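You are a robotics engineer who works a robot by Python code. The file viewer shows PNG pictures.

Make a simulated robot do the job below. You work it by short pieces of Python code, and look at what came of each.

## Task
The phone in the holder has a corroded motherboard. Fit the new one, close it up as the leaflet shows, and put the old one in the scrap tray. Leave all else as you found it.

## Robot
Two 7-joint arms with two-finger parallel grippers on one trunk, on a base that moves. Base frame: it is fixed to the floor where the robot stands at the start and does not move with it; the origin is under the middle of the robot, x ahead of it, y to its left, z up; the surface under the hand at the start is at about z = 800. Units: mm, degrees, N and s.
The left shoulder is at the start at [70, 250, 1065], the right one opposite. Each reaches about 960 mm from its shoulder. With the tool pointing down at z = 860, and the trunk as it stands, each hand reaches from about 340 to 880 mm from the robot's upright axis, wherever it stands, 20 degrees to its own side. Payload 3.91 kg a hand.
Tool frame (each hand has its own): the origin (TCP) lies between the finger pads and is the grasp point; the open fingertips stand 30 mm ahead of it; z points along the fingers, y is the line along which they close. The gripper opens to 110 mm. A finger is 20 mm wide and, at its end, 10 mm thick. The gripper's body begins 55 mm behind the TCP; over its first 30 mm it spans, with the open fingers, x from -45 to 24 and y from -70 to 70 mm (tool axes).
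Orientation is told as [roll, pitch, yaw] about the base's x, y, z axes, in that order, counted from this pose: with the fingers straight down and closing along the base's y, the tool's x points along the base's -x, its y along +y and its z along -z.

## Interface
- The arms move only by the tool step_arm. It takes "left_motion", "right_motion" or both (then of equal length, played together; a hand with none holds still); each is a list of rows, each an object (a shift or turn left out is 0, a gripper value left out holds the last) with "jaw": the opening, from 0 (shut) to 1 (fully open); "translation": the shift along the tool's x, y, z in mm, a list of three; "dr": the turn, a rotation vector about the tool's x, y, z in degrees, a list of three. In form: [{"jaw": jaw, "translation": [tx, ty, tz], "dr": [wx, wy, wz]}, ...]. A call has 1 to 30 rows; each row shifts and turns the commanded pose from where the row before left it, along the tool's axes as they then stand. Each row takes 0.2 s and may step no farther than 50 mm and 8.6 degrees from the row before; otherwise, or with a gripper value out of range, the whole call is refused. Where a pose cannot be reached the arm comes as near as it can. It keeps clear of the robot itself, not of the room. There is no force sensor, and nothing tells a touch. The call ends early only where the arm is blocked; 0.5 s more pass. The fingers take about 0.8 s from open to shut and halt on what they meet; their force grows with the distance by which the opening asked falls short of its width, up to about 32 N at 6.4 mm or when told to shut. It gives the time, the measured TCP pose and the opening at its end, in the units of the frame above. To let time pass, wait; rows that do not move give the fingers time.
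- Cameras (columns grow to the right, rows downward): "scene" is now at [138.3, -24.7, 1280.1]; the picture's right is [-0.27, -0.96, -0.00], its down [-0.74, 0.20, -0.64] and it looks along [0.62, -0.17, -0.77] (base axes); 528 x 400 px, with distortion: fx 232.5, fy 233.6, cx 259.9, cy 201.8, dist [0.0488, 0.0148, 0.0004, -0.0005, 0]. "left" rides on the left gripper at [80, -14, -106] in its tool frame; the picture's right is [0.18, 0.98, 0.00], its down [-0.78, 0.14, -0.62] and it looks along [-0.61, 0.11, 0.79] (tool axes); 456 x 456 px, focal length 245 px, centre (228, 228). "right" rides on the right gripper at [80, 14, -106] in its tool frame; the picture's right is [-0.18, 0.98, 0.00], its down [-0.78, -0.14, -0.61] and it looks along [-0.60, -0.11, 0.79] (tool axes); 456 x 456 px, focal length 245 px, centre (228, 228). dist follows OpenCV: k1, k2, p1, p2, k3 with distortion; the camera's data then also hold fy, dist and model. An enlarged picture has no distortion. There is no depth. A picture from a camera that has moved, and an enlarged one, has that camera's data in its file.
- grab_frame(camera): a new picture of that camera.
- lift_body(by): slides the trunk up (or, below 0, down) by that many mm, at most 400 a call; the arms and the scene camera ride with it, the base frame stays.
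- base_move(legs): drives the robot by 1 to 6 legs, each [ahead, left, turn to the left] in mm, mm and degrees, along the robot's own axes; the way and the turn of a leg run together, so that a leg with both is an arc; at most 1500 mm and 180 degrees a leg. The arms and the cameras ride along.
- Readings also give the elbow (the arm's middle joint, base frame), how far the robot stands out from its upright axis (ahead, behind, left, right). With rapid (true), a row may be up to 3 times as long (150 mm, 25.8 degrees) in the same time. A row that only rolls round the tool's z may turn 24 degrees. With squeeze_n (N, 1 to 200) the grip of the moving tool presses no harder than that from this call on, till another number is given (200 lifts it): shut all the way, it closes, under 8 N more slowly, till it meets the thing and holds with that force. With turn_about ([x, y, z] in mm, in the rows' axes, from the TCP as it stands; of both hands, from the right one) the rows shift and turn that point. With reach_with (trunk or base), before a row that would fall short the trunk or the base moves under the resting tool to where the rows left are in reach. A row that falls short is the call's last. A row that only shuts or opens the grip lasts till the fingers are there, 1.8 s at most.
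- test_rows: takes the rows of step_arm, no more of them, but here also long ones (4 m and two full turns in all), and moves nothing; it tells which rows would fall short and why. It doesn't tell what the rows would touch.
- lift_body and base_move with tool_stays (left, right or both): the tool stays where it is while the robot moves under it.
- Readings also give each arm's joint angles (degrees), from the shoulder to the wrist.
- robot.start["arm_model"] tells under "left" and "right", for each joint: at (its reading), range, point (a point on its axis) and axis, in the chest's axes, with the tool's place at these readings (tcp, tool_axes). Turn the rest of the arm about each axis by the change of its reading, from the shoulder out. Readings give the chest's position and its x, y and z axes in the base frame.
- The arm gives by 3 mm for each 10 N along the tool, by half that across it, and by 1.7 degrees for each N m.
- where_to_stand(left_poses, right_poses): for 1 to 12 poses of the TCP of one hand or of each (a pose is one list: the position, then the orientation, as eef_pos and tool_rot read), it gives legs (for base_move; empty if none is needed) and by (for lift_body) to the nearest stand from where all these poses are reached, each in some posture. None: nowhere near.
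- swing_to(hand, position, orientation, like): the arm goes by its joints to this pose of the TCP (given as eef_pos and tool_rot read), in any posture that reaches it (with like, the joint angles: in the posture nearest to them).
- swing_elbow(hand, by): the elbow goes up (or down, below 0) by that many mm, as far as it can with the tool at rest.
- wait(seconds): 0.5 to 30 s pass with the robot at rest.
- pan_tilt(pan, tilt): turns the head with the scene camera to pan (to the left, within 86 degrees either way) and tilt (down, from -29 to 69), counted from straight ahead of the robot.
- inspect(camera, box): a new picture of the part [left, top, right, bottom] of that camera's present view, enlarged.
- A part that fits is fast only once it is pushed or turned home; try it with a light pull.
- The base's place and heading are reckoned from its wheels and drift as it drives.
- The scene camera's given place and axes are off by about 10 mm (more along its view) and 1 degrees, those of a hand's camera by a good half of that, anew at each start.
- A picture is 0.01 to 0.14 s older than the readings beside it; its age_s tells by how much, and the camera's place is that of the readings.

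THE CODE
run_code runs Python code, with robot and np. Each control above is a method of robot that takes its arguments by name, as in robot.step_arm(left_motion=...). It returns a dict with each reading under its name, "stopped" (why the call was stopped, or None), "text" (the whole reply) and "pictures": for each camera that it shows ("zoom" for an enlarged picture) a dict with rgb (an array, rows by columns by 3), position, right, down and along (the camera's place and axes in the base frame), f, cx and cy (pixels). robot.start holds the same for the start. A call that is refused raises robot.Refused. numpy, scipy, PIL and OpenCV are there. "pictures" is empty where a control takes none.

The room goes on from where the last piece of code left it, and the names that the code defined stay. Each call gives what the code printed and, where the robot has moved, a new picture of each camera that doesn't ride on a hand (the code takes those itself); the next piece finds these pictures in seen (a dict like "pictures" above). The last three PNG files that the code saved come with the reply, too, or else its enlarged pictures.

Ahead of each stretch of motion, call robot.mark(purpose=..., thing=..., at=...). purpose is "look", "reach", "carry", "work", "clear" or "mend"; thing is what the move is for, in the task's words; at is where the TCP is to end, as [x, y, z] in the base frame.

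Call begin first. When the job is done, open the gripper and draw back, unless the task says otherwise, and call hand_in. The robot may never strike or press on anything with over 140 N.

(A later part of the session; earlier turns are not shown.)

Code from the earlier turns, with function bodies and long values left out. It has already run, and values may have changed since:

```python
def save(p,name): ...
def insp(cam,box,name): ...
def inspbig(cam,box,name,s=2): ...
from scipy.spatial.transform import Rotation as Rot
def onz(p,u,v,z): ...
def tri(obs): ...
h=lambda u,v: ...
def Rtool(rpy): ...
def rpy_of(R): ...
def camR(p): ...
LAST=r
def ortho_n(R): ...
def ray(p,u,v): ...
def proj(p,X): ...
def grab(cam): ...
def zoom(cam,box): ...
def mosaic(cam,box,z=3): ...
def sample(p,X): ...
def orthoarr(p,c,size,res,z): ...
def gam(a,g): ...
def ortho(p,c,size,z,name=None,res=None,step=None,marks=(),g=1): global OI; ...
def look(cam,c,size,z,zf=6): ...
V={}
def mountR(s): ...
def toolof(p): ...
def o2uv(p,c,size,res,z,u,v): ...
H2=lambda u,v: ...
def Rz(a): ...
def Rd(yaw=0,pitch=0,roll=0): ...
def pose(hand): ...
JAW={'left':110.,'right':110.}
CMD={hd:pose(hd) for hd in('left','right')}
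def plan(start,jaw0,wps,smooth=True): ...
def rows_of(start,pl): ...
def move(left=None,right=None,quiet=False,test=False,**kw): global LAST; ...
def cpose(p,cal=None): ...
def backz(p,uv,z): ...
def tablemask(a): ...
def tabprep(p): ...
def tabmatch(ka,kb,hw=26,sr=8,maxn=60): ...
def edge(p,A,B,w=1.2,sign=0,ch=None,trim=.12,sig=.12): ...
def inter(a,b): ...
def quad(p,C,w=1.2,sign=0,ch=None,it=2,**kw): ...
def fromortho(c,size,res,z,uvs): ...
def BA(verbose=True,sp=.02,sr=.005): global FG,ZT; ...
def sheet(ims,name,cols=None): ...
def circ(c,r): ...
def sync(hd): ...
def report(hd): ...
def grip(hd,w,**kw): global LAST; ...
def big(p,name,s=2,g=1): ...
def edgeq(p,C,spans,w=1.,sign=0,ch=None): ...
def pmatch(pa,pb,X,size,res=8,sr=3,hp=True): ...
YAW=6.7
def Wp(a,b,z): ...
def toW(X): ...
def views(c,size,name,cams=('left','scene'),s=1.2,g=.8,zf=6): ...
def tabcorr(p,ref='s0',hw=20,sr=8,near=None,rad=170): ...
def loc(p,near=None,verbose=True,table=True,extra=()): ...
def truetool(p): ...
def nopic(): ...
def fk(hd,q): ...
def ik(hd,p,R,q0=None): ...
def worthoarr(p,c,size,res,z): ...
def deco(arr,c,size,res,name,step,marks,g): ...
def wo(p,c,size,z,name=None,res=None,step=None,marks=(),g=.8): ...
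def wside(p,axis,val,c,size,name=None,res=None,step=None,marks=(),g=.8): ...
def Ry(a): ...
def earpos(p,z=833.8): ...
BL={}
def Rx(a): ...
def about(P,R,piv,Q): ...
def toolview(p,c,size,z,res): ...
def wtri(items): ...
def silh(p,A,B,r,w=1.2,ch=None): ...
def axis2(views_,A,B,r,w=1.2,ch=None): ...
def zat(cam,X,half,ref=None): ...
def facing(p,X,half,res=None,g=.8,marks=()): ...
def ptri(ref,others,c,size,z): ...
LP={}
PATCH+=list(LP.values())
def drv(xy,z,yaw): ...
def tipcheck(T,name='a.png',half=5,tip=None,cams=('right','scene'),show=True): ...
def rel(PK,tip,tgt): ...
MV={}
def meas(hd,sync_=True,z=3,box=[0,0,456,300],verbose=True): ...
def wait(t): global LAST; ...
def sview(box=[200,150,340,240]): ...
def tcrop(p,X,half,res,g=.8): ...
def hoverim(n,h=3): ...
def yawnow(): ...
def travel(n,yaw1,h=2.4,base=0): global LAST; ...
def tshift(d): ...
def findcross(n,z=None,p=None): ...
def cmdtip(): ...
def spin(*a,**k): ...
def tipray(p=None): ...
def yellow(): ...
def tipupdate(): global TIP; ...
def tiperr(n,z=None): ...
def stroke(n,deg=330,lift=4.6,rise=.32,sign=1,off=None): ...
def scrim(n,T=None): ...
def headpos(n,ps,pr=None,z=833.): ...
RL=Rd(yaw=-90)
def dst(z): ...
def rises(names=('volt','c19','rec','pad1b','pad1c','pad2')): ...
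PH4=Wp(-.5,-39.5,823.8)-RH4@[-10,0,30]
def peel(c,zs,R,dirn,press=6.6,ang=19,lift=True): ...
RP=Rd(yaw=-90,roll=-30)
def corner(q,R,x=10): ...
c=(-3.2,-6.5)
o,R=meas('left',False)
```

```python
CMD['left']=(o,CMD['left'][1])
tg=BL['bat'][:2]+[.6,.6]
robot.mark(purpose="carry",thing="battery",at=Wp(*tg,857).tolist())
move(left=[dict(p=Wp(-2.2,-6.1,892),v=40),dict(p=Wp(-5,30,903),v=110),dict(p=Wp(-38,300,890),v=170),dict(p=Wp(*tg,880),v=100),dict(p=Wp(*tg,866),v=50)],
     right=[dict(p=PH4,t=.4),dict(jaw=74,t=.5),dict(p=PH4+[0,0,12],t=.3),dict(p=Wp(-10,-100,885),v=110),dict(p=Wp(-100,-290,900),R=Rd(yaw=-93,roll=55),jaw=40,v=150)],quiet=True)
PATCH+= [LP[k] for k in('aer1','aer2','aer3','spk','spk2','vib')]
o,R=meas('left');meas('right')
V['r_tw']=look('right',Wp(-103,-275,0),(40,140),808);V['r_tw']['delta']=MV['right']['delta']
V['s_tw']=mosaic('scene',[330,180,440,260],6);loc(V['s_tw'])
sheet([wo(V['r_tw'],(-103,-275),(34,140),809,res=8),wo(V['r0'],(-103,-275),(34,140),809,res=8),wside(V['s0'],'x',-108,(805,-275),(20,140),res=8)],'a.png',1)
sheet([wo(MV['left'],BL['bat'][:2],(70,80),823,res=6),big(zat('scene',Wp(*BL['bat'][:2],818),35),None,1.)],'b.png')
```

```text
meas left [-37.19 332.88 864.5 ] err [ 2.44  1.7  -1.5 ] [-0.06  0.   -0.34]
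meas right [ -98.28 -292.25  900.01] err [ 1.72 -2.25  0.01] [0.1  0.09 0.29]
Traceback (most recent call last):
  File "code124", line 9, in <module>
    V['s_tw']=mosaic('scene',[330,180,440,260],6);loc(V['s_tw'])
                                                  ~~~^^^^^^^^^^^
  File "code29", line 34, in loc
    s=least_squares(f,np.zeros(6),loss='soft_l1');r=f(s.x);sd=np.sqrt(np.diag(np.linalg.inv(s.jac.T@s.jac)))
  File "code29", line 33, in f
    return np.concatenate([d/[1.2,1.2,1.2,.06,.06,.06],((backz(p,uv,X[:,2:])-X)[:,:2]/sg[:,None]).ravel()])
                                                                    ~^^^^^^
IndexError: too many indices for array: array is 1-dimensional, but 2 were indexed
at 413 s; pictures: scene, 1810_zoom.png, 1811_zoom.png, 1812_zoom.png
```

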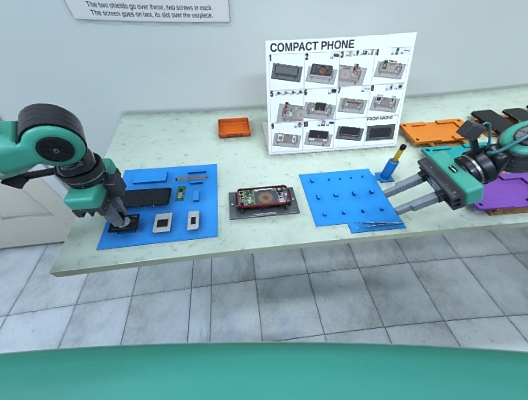

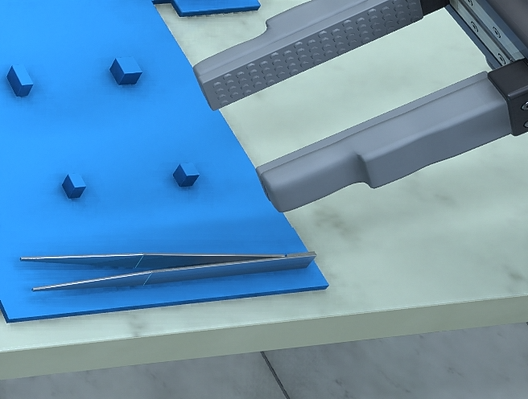

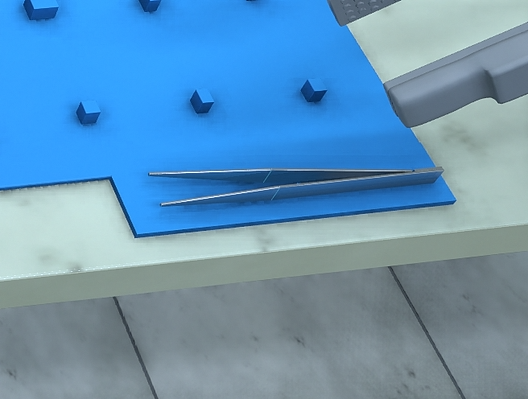

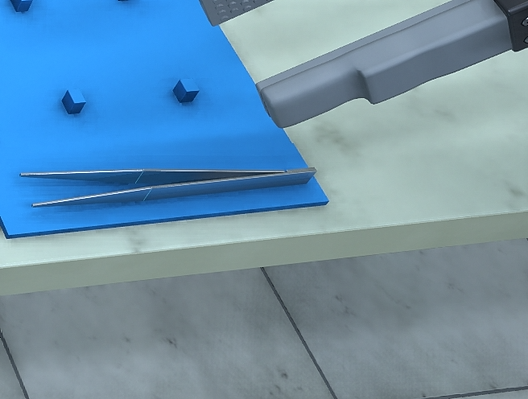

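```python
SD=np.array([.25,.45,0,.01,-.02,.02])
_loc=loc
def loc(p,**k):
    try: return _loc(p,**k)
    except IndexError:
        p['delta']=SD.copy() if p['cam']=='scene' else np.zeros(6);print('no landmarks');return p['delta']
V['s_tw']['delta']=SD.copy()
sheet([wo(V['r_tw'],(-103,-275),(34,140),809,res=8),wo(V['r0'],(-103,-275),(34,140),809,res=8),wside(V['s_tw'],'x',-108,(805,-275),(20,140),res=8)],'a.png',1)
sheet([wo(MV['left'],BL['bat'][:2],(70,80),821.5,res=6),big(zat('scene',Wp(*BL['bat'][:2],818),35),None,1.)],'b.png')
loc(MV['left']);loc(MV['right'])
```

```text
loc left [ 1.41  0.59  0.81  0.   -0.01  0.  ] sd [0.7  0.24 1.15] n 7 0 rms 0.18
loc right [ 0.46 -0.64  0.07  0.07 -0.1  -0.  ] sd [0.38 0.22 0.32] n 57 1 rms 0.52
at 413 s; pictures: a.png, b.png
```

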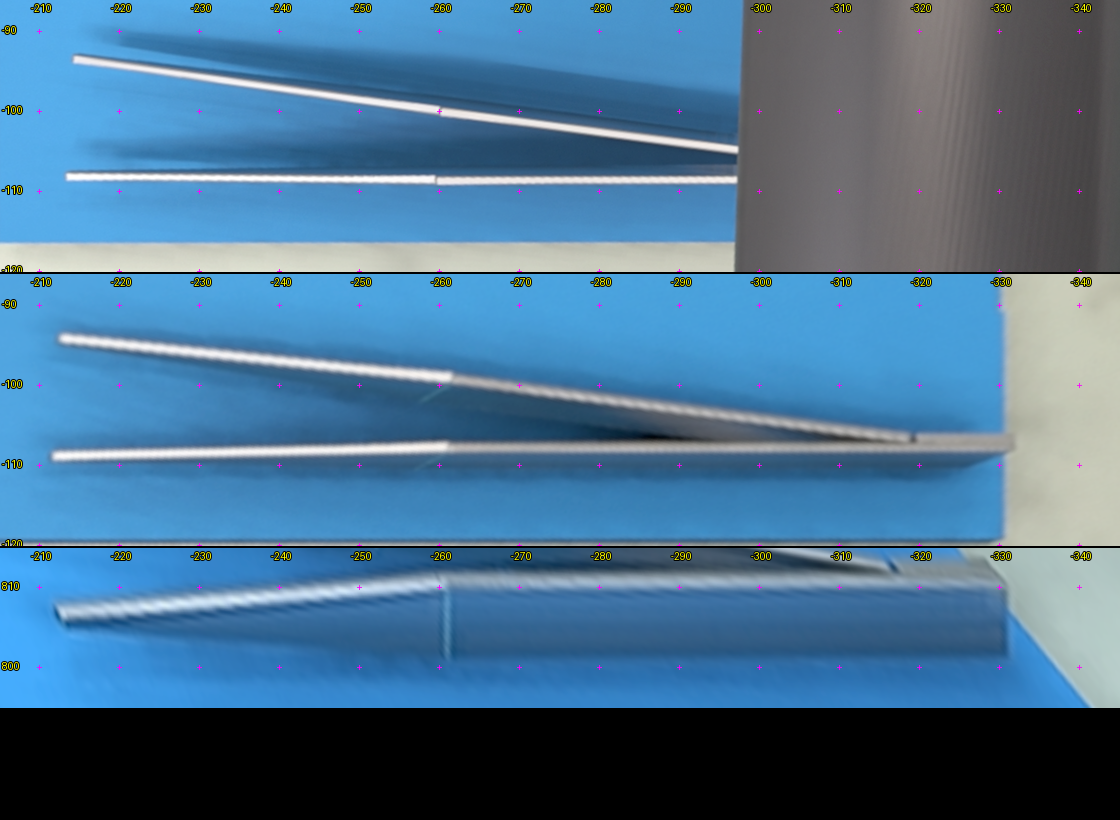

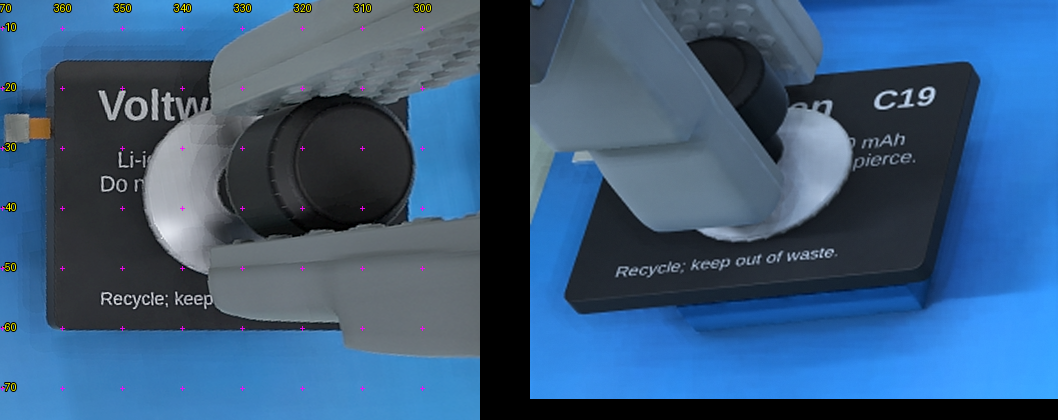

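```python
RT=Rz(-3.6)@Rd(yaw=-90,roll=60)
def cornerR(q,R): return Wp(*q)-R@[-10,0,30]
c=toW(CMD['left'][0])[:2]+[-1,-1]
move(left=[dict(p=Wp(*c,859),R=RL,v=25),dict(p=Wp(*c,855),v=12),dict(t=.2)],right=[dict(p=cornerR((-104.6,-268,830),RT),R=RT,jaw=22,v=90),dict(p=cornerR((-104.6,-268,817),RT),v=40)],quiet=True)
print(LAST['left_eef_pos'],toW(LAST['left_eef_pos']));BATP=CMD['left'][0].copy()
o,R=meas('right');print(toW(o+R@[-10,0,30]),LAST['right_width'])
pr=zat('right',Wp(-103,-245,808),36,MV['right'])
sheet([wo(pr,(-103,-245),(34,76),810.8,res=9),big(zat('scene',Wp(*BL['bat'][:2],818),35),None,.8)],'a.png')
```

```text
[445.9, 95.9, 857.0] [-39.12 330.42 857.  ]
meas right [-106.29 -288.19  840.5 ] err [-0.37  0.75 -0.16] [-0.35  0.07  0.1 ]
[-105.03 -267.39  816.71] 21.9
at 415 s; pictures: scene, a.png
```

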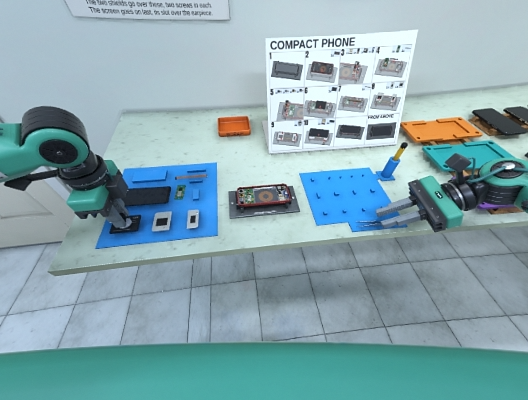

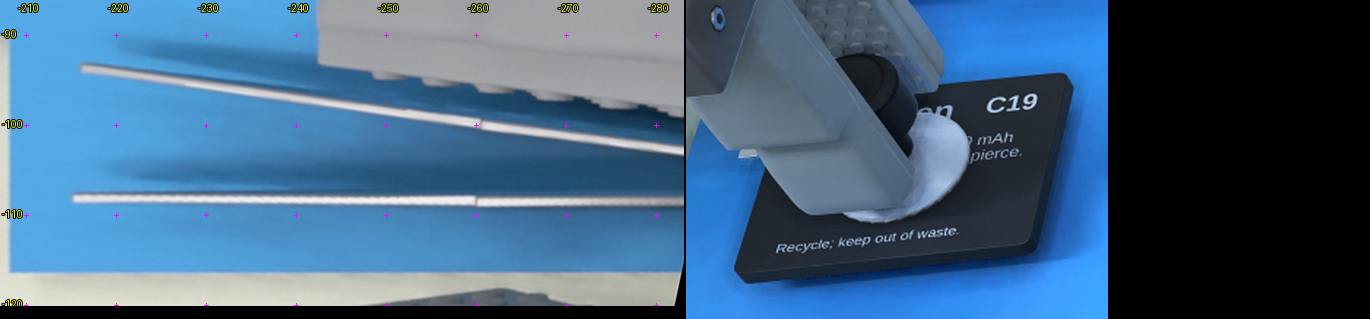

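```python
CMD['left']=(Wp(-39.3,330.8,855.2),CMD['left'][1]);BATP=CMD['left'][0].copy()
LH=Rd(yaw=90,roll=-67);PLH=Wp(0,39.5,823.8)-LH@[-10,0,30];print(toW(PLH))
def lpath():
    return [dict(p=BATP+[0,0,1.5],t=.2),dict(jaw=10,t=.2),dict(jaw=36,t=.4),dict(p=BATP+[0,0,40],v=100),dict(p=Wp(-25,260,915),R=Rd(yaw=-20,roll=-25),jaw=55),dict(p=Wp(-10,170,905),R=Rd(yaw=45,roll=-52),jaw=74),dict(p=PLH+[0,0,30]+Rz(YAW)@[0,20,0],R=LH)]
pl=plan(CMD['left'],JAW['left'],lpath());print(len(pl))
q=LAST['left_joint angles']
for p_,R_,j in pl[::4]+pl[-1:]:
    q,e=ik('left',p_,R_,q);print(q.round(),round(e,1))
print(robot.test_rows(left_motion=rows_of(CMD['left'],pl[1::2]+pl[-1:]))['text'])
nopic()
```

```text
[ -0.    63.21 844.73]
36
[ 76.  66. -77. 127.  85. -93. -23.] 0.0
[ 77.  66. -77. 127.  86. -94. -23.] 0.0
[ 79.  65. -74. 125.  95. -94.  -9.] 0.0
[ 78.  65. -72. 123. 100. -87.  14.] 0.0
[ 77.  66. -71. 124. 101. -78.  39.] 0.0
[ 75.  64. -71. 122. 105. -70.  60.] 0.0
[ 72.  63. -72. 121. 109. -59.  81.] 0.0
[ 69.  61. -74. 121. 109. -47. 103.] 0.0
[ 67.  55. -76. 118. 112. -37. 123.] 0.0
[ 65.  52. -79. 116. 113. -29. 136.] 0.0
every row is in reach
at 415 s; pictures: scene, z.png
```

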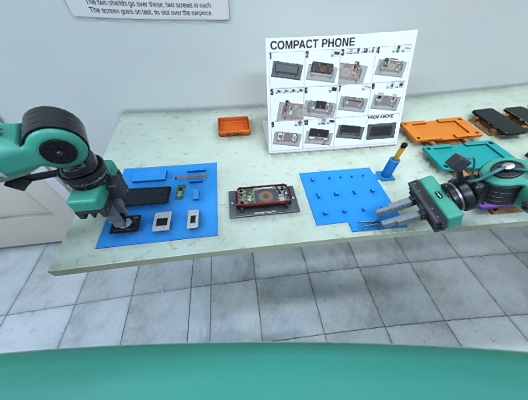

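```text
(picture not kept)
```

```python
robot.mark(purpose="reach",thing="tweezers, and the phone frame with the other hand",at=cornerR((-104.6,-268,802.6),RT).tolist())
move(left=lpath(),right=[dict(p=cornerR((-104.7,-268,802.4),RT),R=RT,v=15)],quiet=True)
o,R=meas('right',False);print(toW(o+R@[-10,0,30]))
grip('right',6.5,squeeze_n=200)
o,R=meas('left')
V['l_mod']=look('left',Wp(0,20,0),(70,110),827);V['l_mod']['delta']=MV['left']['delta']
o,R=meas('right',False)
pr=zat('right',Wp(-103,-240,808),36,MV['right'])
sheet([wo(pr,(-103,-240),(34,76),806.5,res=9),big(zat('scene',Wp(-103,-270,808),55),None,1)],'a.png')
wo(V['l_mod'],(0,15),(64,104),826,'b.png',res=10)
```

```text
meas right [-105.18 -289.2   826.19] err [ 0.84 -0.26  0.12] [0.39 0.02 0.1 ]
[-103.91 -268.1   802.67]
right at [ 451.2  -526.31  825.64] rpy [ -0.23  60.64 -87.46] err [-0.52  0.73 -0.42] [ 0.64  0.15 -0.36] | read-cam [ 0.66 -0.88 -0.27] w 5.9 q [56, 81, -75, 109, -36, 60, -92]
meas left [  1.04  84.03 874.76] err [1.04 0.82 0.03] [-0.11  0.21 -0.03]
meas right [-105.34 -288.55  825.36] err [ 0.68  0.39 -0.71] [ 0.65  0.07 -0.38]
at 424 s; pictures: scene, a.png, b.png
```

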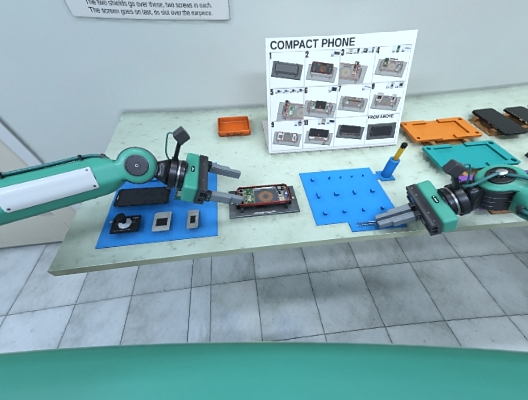

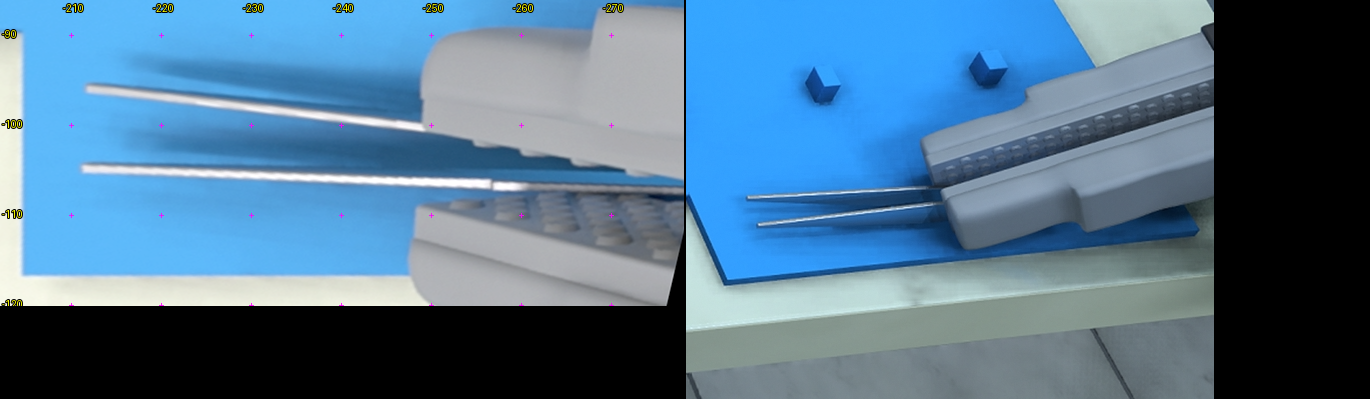

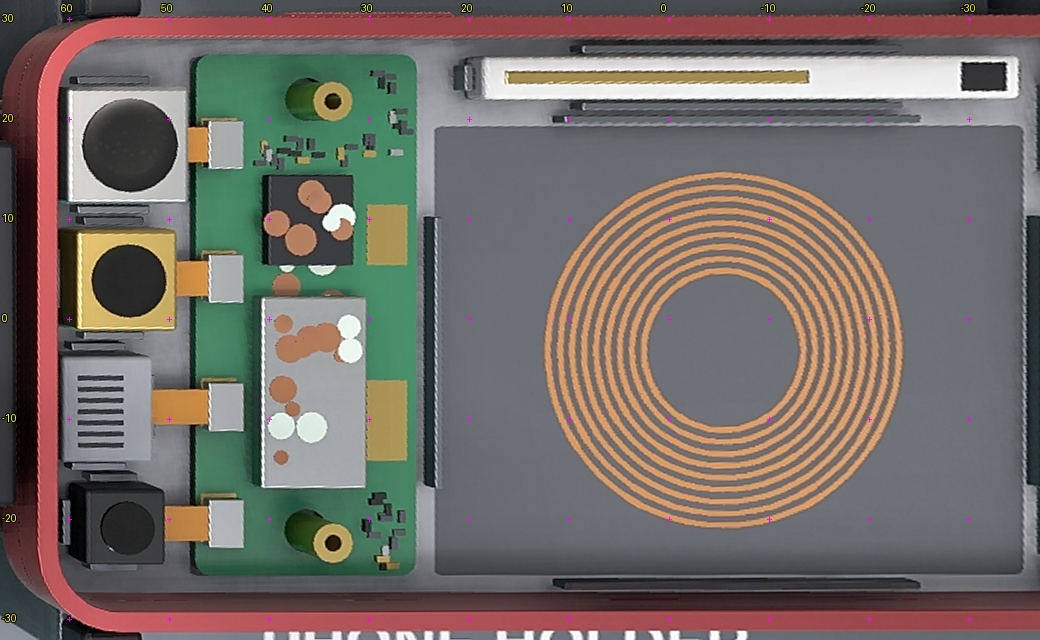

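```python
o,R=truetool(MV['right']);TW=R.T@(Wp(-100.4,-211.6,806.3)-o);print(TW)
CMD['right']=(o,CMD['right'][1])
RV=Rd(yaw=-90)
def tw(q,R=None):
    R=RV if R is None else R;return dict(p=Wp(*q)-R@TW,R=R)
CON={1:np.array([17.4,45.4]),2:np.array([4.1,45.4]),3:np.array([-8.75,45.4]),4:np.array([-20.2,45.4])}
robot.mark(purpose="reach",thing="first camera module, with the tweezers",at=tw((*CON[1],827))['p'].tolist())
def nojaw(): pass
move(left=[dict(p=PLH+[0,0,10],R=LH,v=50),dict(p=PLH,v=25),dict(jaw=55,t=.4),dict(jaw=0,t=.4)],quiet=True,squeeze_n=22)
print(LAST['left_width'])
P=CMD['right'][0]
move(right=[dict(p=P+[0,0,30],v=60),dict(**tw((-60,-130,865),Rd(yaw=-91,roll=32))),dict(**tw((10,10,856),RV)),dict(**tw((*CON[1],848)),v=70),dict(**tw((*CON[1],835)),v=40)],quiet=True,squeeze_n=200)
print(LAST['right_width'])
o,R=meas('right',False);meas('left',False);print(toW(o+R@TW))
sheet([big(zat('right',Wp(*CON[1],831),12),None,1.1),big(zat('left',Wp(*CON[1],831),12),None,1.1)],'a.png')
```

```text
[21.2  -0.38 76.55]
58.6
5.6
meas right [ 18.57  23.55 913.79] err [ 0.8  -0.65  2.25] [ 0.23  0.15 -0.17]
meas left [  0.24  63.12 845.53] err [ 0.24 -0.09  0.8 ] [-0.37 -0.16 -0.06]
[ 18.06  45.06 837.33]
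at 431 s; pictures: scene, a.png
```

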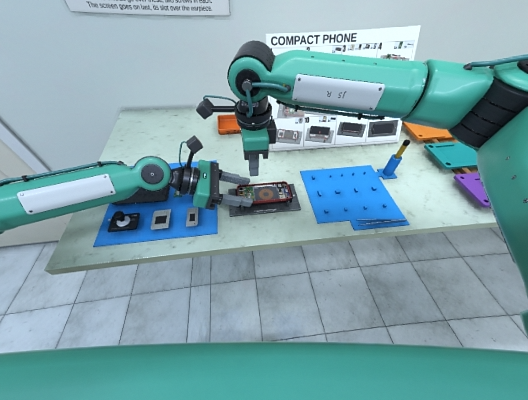

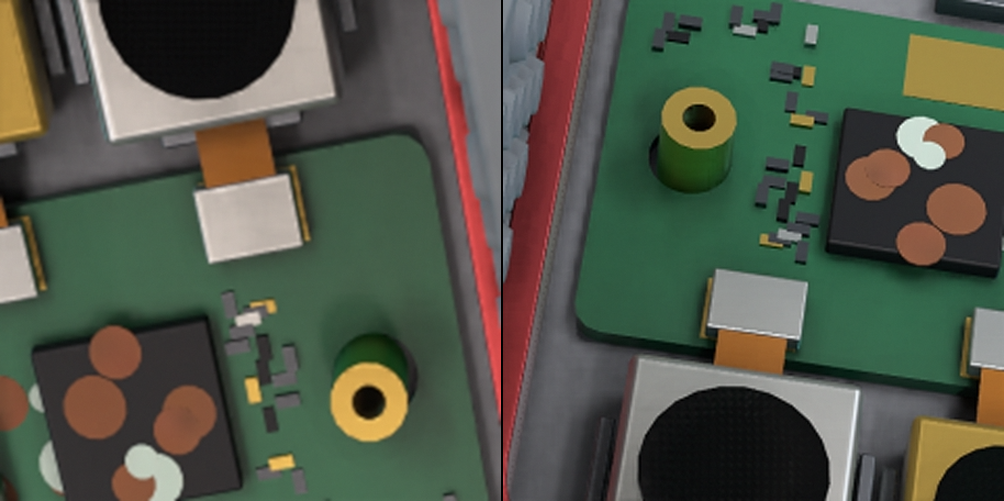

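```python
sheet([big(zoom('right',[130,60,330,260]),None,1.1),big(zoom('scene',[215,120,415,240]),None,1.4)],'a.png')
```

```text
at 431 s; pictures: a.png
```

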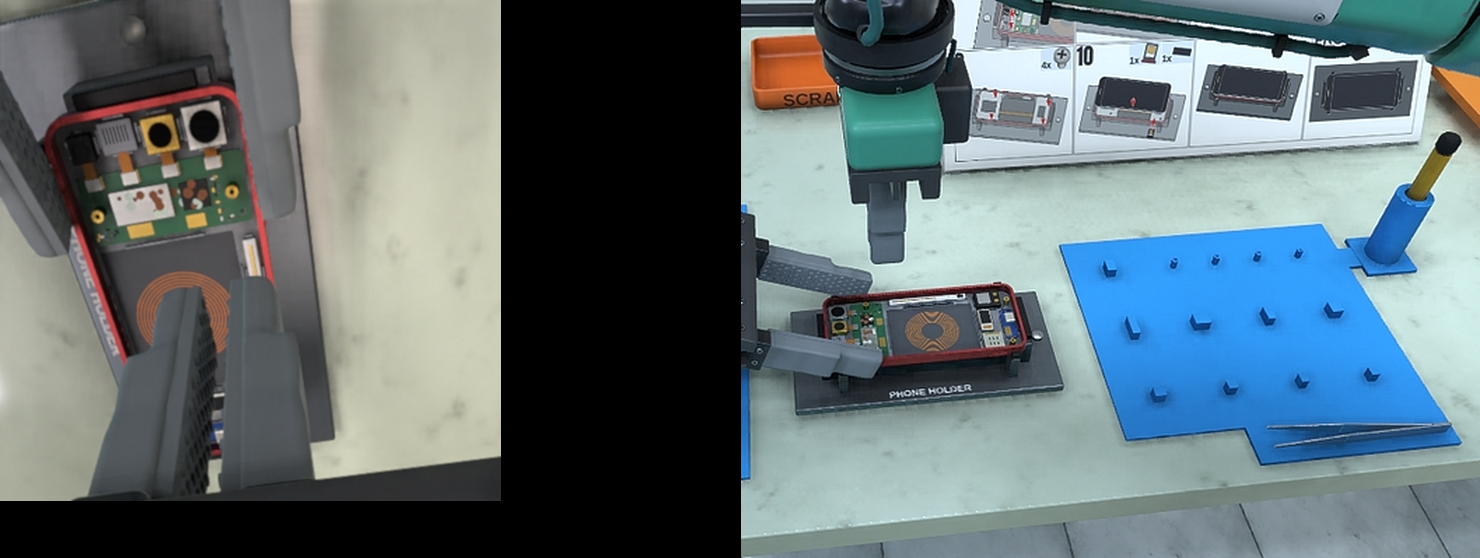

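```python
def rows_of(start,pl,j0=None):
    p0,Ra=start;rows=[]
    for p,R,j in pl:
        r_={'translation':(Ra.T@(p-p0)).tolist(),'dr':Rot.from_matrix(Ra.T@R).as_rotvec(degrees=True).tolist()}
        if j0 is None or abs(j-j0)>1e-6: r_['jaw']=float(np.clip(j/110,0,1));j0=j
        rows.append(r_);p0,Ra=p,R
    return rows
def move(left=None,right=None,quiet=True,**kw):
    global LAST
    W={k:v for k,v in(('left',left),('right',right)) if v}
    PL={k:plan(CMD[k],JAW[k],v) for k,v in W.items()}
    n=max(len(v) for v in PL.values())
    for k in PL: PL[k]+= [PL[k][-1]]*(n-len(PL[k]))
    RW={k:rows_of(CMD[k],v,JAW[k]) for k,v in PL.items()}
    for a in range(0,n,30):
        r=robot.step_arm(**{k+'_motion':v[a:a+30] for k,v in RW.items()},**kw);LAST=r
        e=min(a+30,n)-1
        for k in PL: CMD[k]=PL[k][e][:2];JAW[k]=PL[k][e][2]
        if r['stopped']:
            print('STOPPED',r['stopped']);print(r['text'])
            for k in PL: CMD[k]=pose(k)
            raise RuntimeError('stopped')
    if not quiet:
        for k in PL: report(k)
    return r
CMD['right']=(o,CMD['right'][1])
V['r_mod']=look('right',Wp(0,20,0),(70,110),827);V['r_mod']['delta']=MV['right']['delta']
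robot.mark(purpose="mend",thing="tweezers",at=cornerR((-104.6,-270,802.6),RT).tolist())
move(right=[dict(**tw((5,10,856),RV),v=110),dict(**tw((-60,-130,865),Rd(yaw=-91,roll=32)),jaw=22),dict(p=cornerR((-104.6,-268,835),RT),R=RT),dict(p=cornerR((-104.6,-268,817),RT),v=50)])
o,R=meas('right');print(toW(o+R@[-10,0,30]),LAST['right_width'])
pr=zat('right',Wp(-103,-245,808),36,MV['right'])
sheet([wo(pr,(-103,-245),(34,76),810.8,res=9),big(zat('scene',Wp(-103,-270,808),55),None,1)],'a.png')
```

```text
meas right [-106.69 -288.48  838.73] err [-0.78  0.46 -1.93] [ 0.52  0.15 -0.12]
[-105.4  -267.33  815.26] 21.7
at 435 s; pictures: scene, a.png
```

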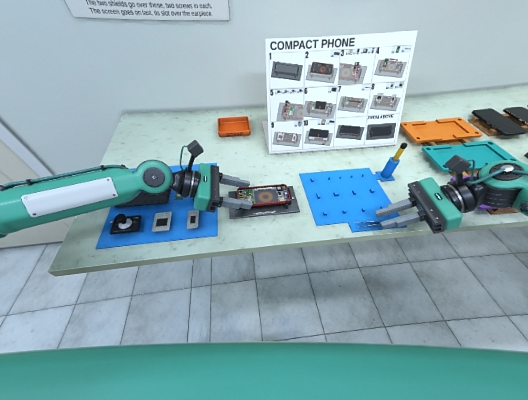

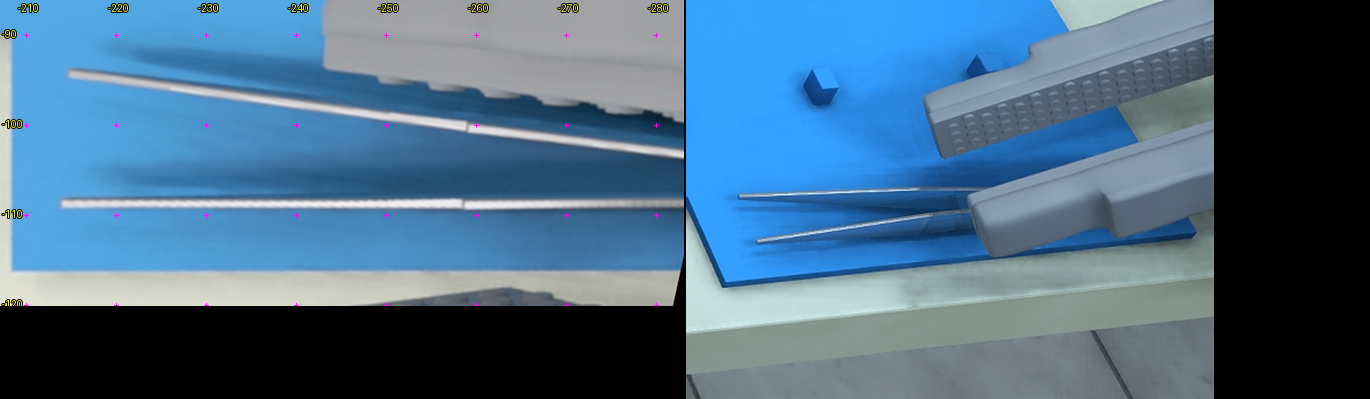

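```python
RT=Rz(-3.3)@Rd(yaw=-90,roll=60)
move(right=[dict(p=cornerR((-105.1,-270.5,802.7),RT),R=RT,v=20)])
grip('right',6.0)
def twview(name,c=(-103,-240),z=806.5):
    o,R=meas('right',False)
    pr=zat('right',Wp(*c,808),36,MV['right']);ps=zat('scene',Wp(-103,-270,808),55);ps['delta']=SD
    sheet([wo(pr,c,(34,76),z,res=8),big(ps,None,1.1)],name);return pr,ps
twview('a.png')
move(right=[dict(p=CMD['right'][0]+[0,0,5],v=8)]);print(LAST['right_width'])
pr,ps=twview('b.png',z=811.5)
```

```text
right at [ 449.96 -530.48  825.41] rpy [  0.31  59.69 -86.06] err [-1.76 -0.92 -0.95] [-0.3  -0.18  0.28] | read-cam [0.79 0.69 0.75] w 5.3 q [54, 81, -72, 109, -38, 61, -92]
meas right [-105.97 -292.41  826.85] err [ 0.34 -0.97  0.49] [-0.31 -0.15  0.25]
5.3
meas right [-106.08 -291.41  831.35] err [ 0.22  0.04 -0.01] [-0.33 -0.2   0.12]
at 439 s; pictures: scene, a.png, b.png
```

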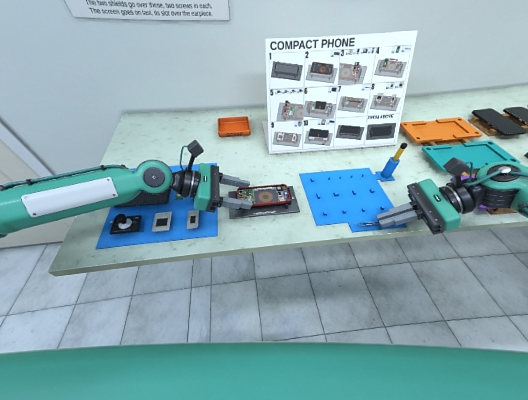

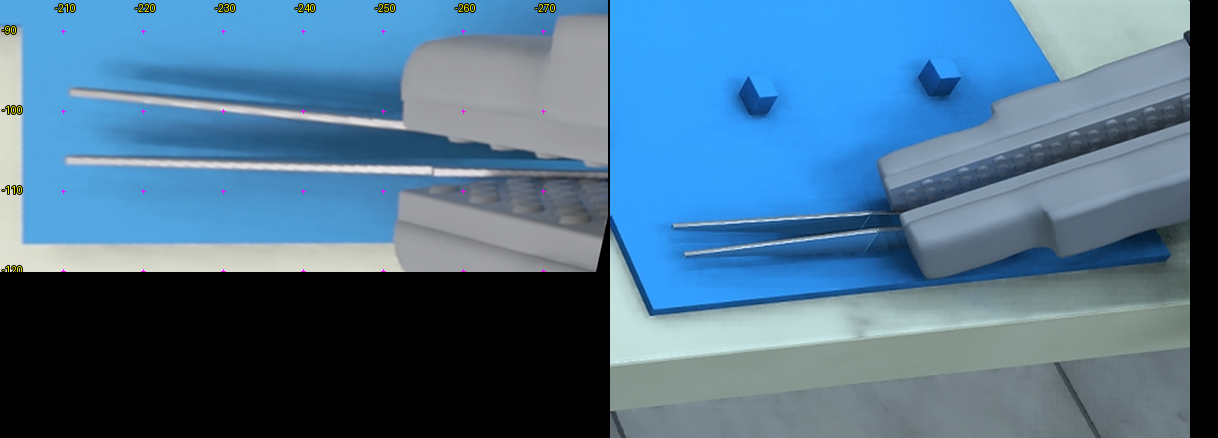

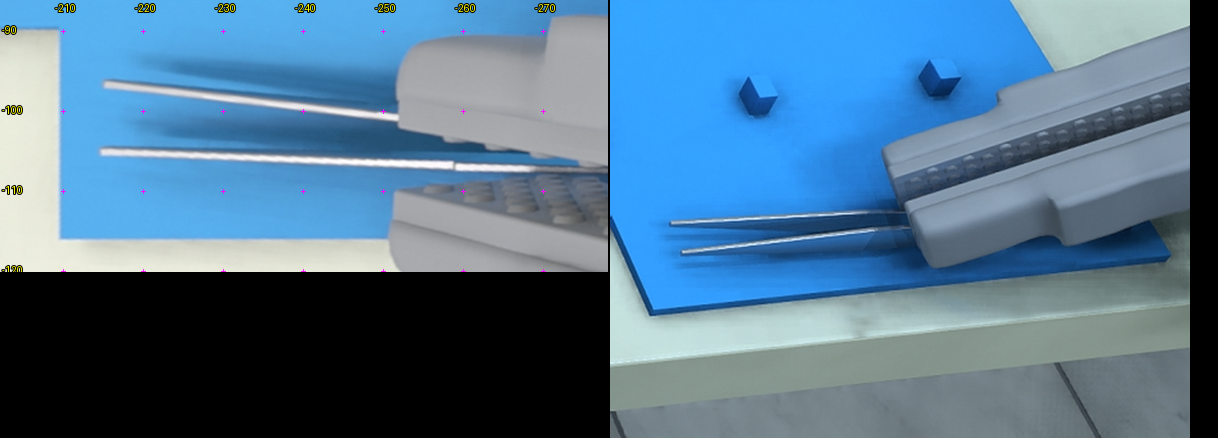

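```python
ps=grab('scene');pl_=grab('left');pr=grab('right')
big(ps,'a.png');big(pl_,'b.png');big(pr,'c.png')
```

```text
at 439 s; pictures: a.png, b.png, c.png
```

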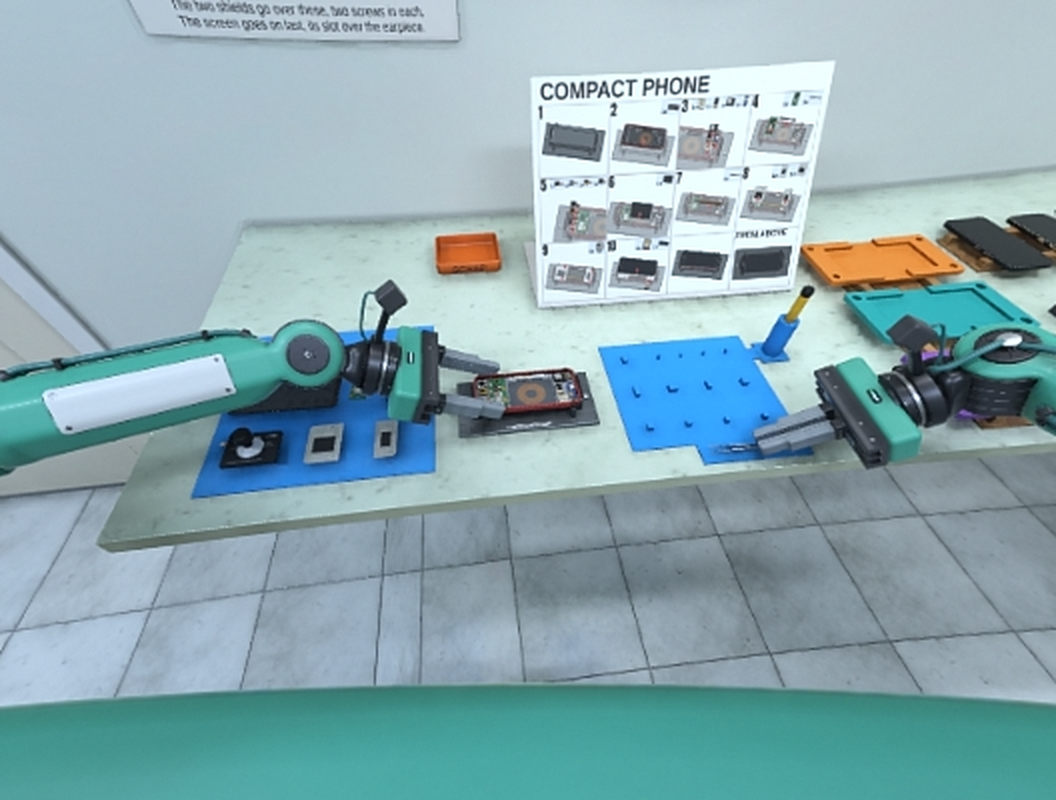

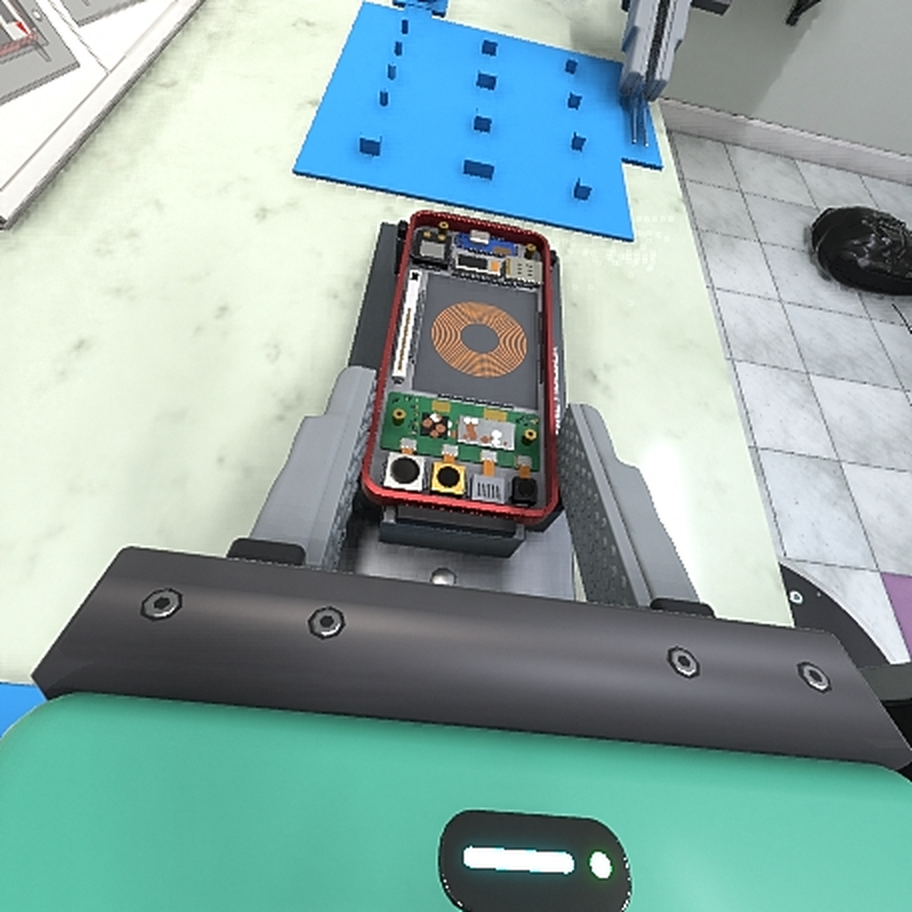

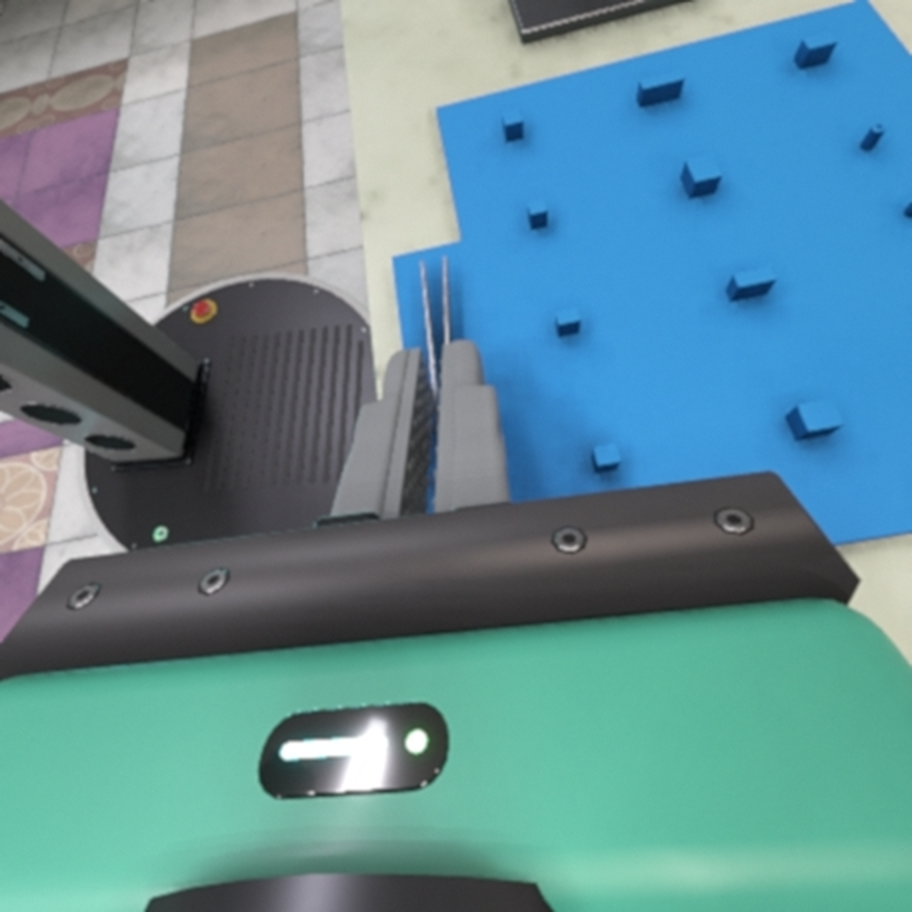

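```python
o,R=meas('right',False);o2,R2=meas('left',False)
pr=zat('right',Wp(-103,-240,808),40,MV['right']);ps=zat('scene',Wp(-103,-270,808),65);ps['delta']=SD
pl_=zat('left',Wp(-103,-240,808),35,MV['left'])
big(pr,'a.png',2,.8);big(ps,'b.png',2,.8);big(pl_,'c.png',2,.8)
print(LAST['text'][:1500])
```

```text
meas right [-106.05 -291.56  831.44] err [ 0.26 -0.11  0.08] [-0.32 -0.19  0.12]
meas left [  0.11  62.58 845.39] err [ 0.11 -0.63  0.66] [-0.32 -0.11 -0.08]
time_s: 438.6
left_eef_pos: [516.3, -167.2, 845.8]
left_tool_rot: [-0.5, 67.3, 96.2]
left_width: 58.6
left_joint angles: [63.0, 48.9, -80.4, 114.8, 109.3, -26.7, 135.8]
left_elbow: [321.0, 336.1, 942.3]
right_eef_pos: [451.6, -528.9, 831.0]
right_tool_rot: [0.5, 59.6, -86.1]
right_width: 5.3
right_joint angles: [54.0, 81.2, -71.7, 109.4, -37.9, 61.2, -90.9]
right_elbow: [137.2, -842.4, 1026.7]
right joints allow a turn about the tool's z of: [260.0, -80.0]
trunk travel left (down, up): [-500.0, 440.0]
robot x, y, heading: [0.7, -202.3, -0.2]
stands out: [567.0, 290.0, 611.0, 715.0]
chest position: [3.1, -203.1, 1067.4]
chest axes: [[1.0, -0.0029, -0.0027], [0.0029, 1.0, 0.0007], [0.0027, -0.0007, 1.0]]
head pan, tilt: [-0.1, 49.9]
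at 439 s; pictures: a.png, b.png, c.png
```

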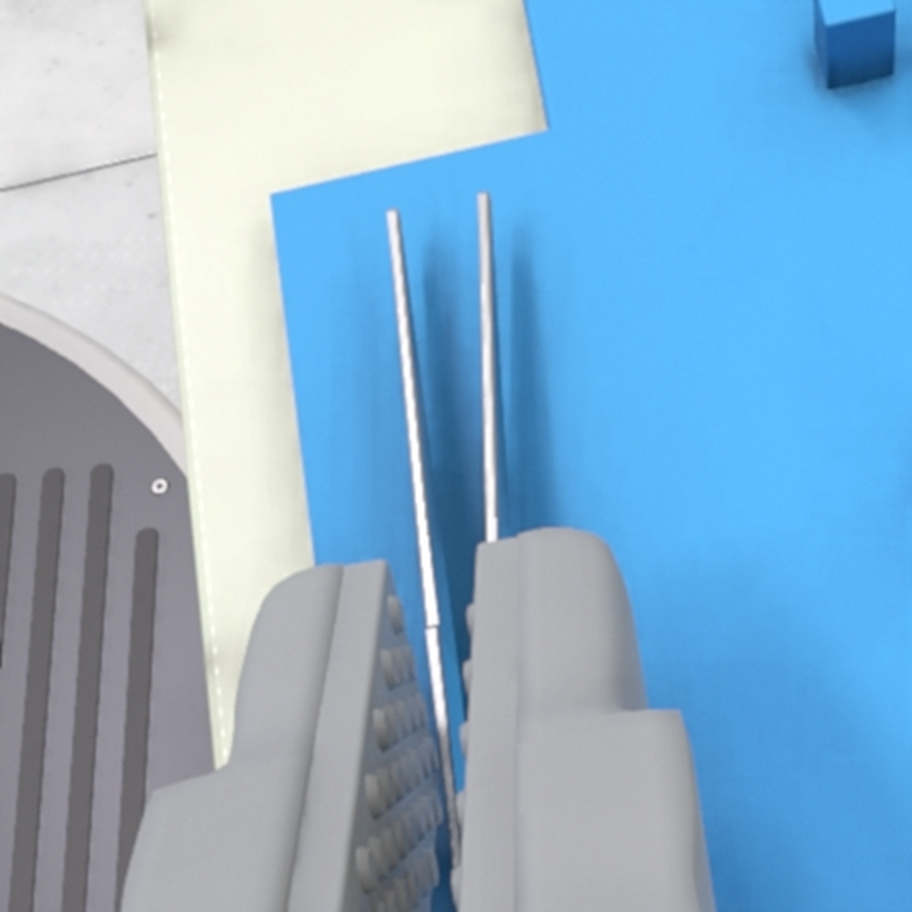

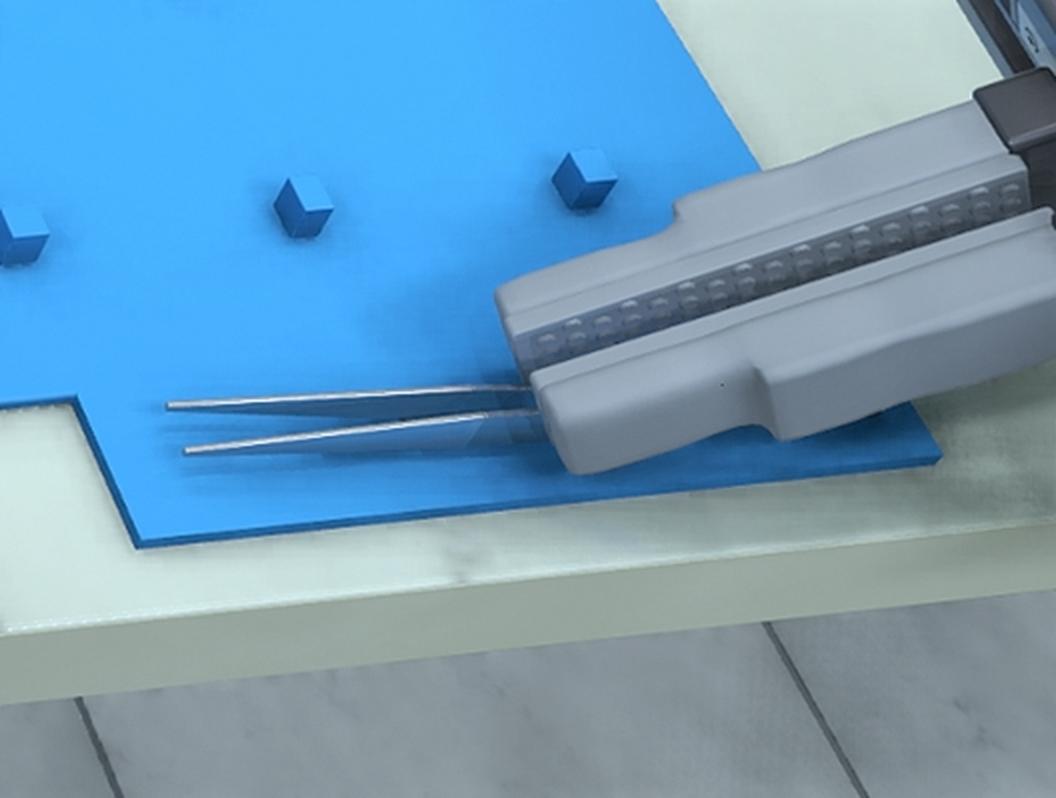

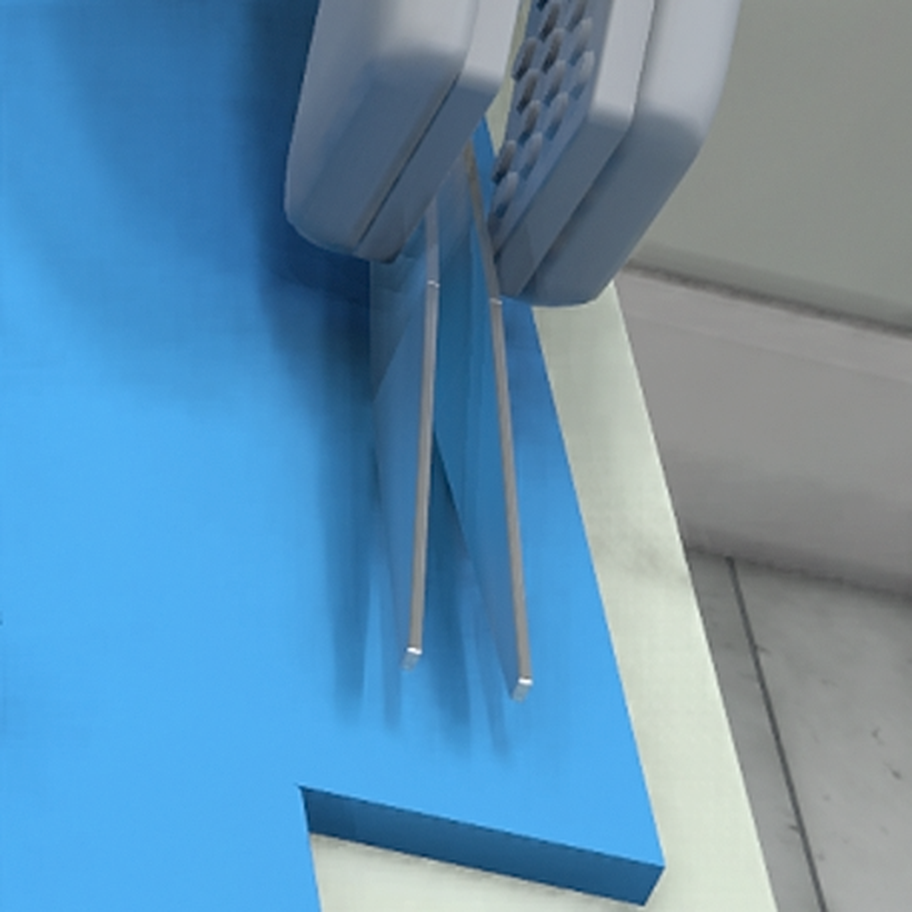

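```python
def T3(items):
    X,r=tri([(p,u/2,v/2) for p,u,v in items]);return toW(X).round(2),r
print(T3([(pr,392,212),(ps,185,451),(pl_,525,682)]))
print(T3([(pr,484,195),(ps,168,406),(pl_,414,652)]))
print(T3([(pr,432,626),(ps,487,414),(pl_,496,301)]))
print(T3([(ps,473,388),(pl_,433,285)]))
print(toW(CMD['right'][0]+CMD['right'][1]@[-10,0,30]))
```

```text
(array([-105.31, -210.72,  807.3 ]), array([0.05, 0.14, 0.16]))
(array([ -96.63, -211.28,  807.36]), array([0.04, 0.16, 0.14]))
(array([-106.79, -258.82,  811.41]), array([0.09, 0.11, 0.08]))
(array([-101.61, -259.05,  811.27]), array([0.05, 0.05]))
[-105.1 -270.5  807.7]
at 439 s; pictures: none, as the robot has not moved
```

```python
a=wo(V['r_tw'],(-104,-272),(30,130),810.8,res=8)
b=wo(V['s_tw'],(-104,-272),(30,130),810.8,res=8)
sheet([a,b],'a.png',1)
a=wo(V['l_mod'],(0,45),(66,46),827.5,res=13);b=wo(V['r_mod'],(0,45),(66,46),827.5,res=13)
sheet([a,b],'b.png')
big(V['l_mod'],'c.png',1.5,.8)
```

```text
at 439 s; pictures: a.png, b.png, c.png
```

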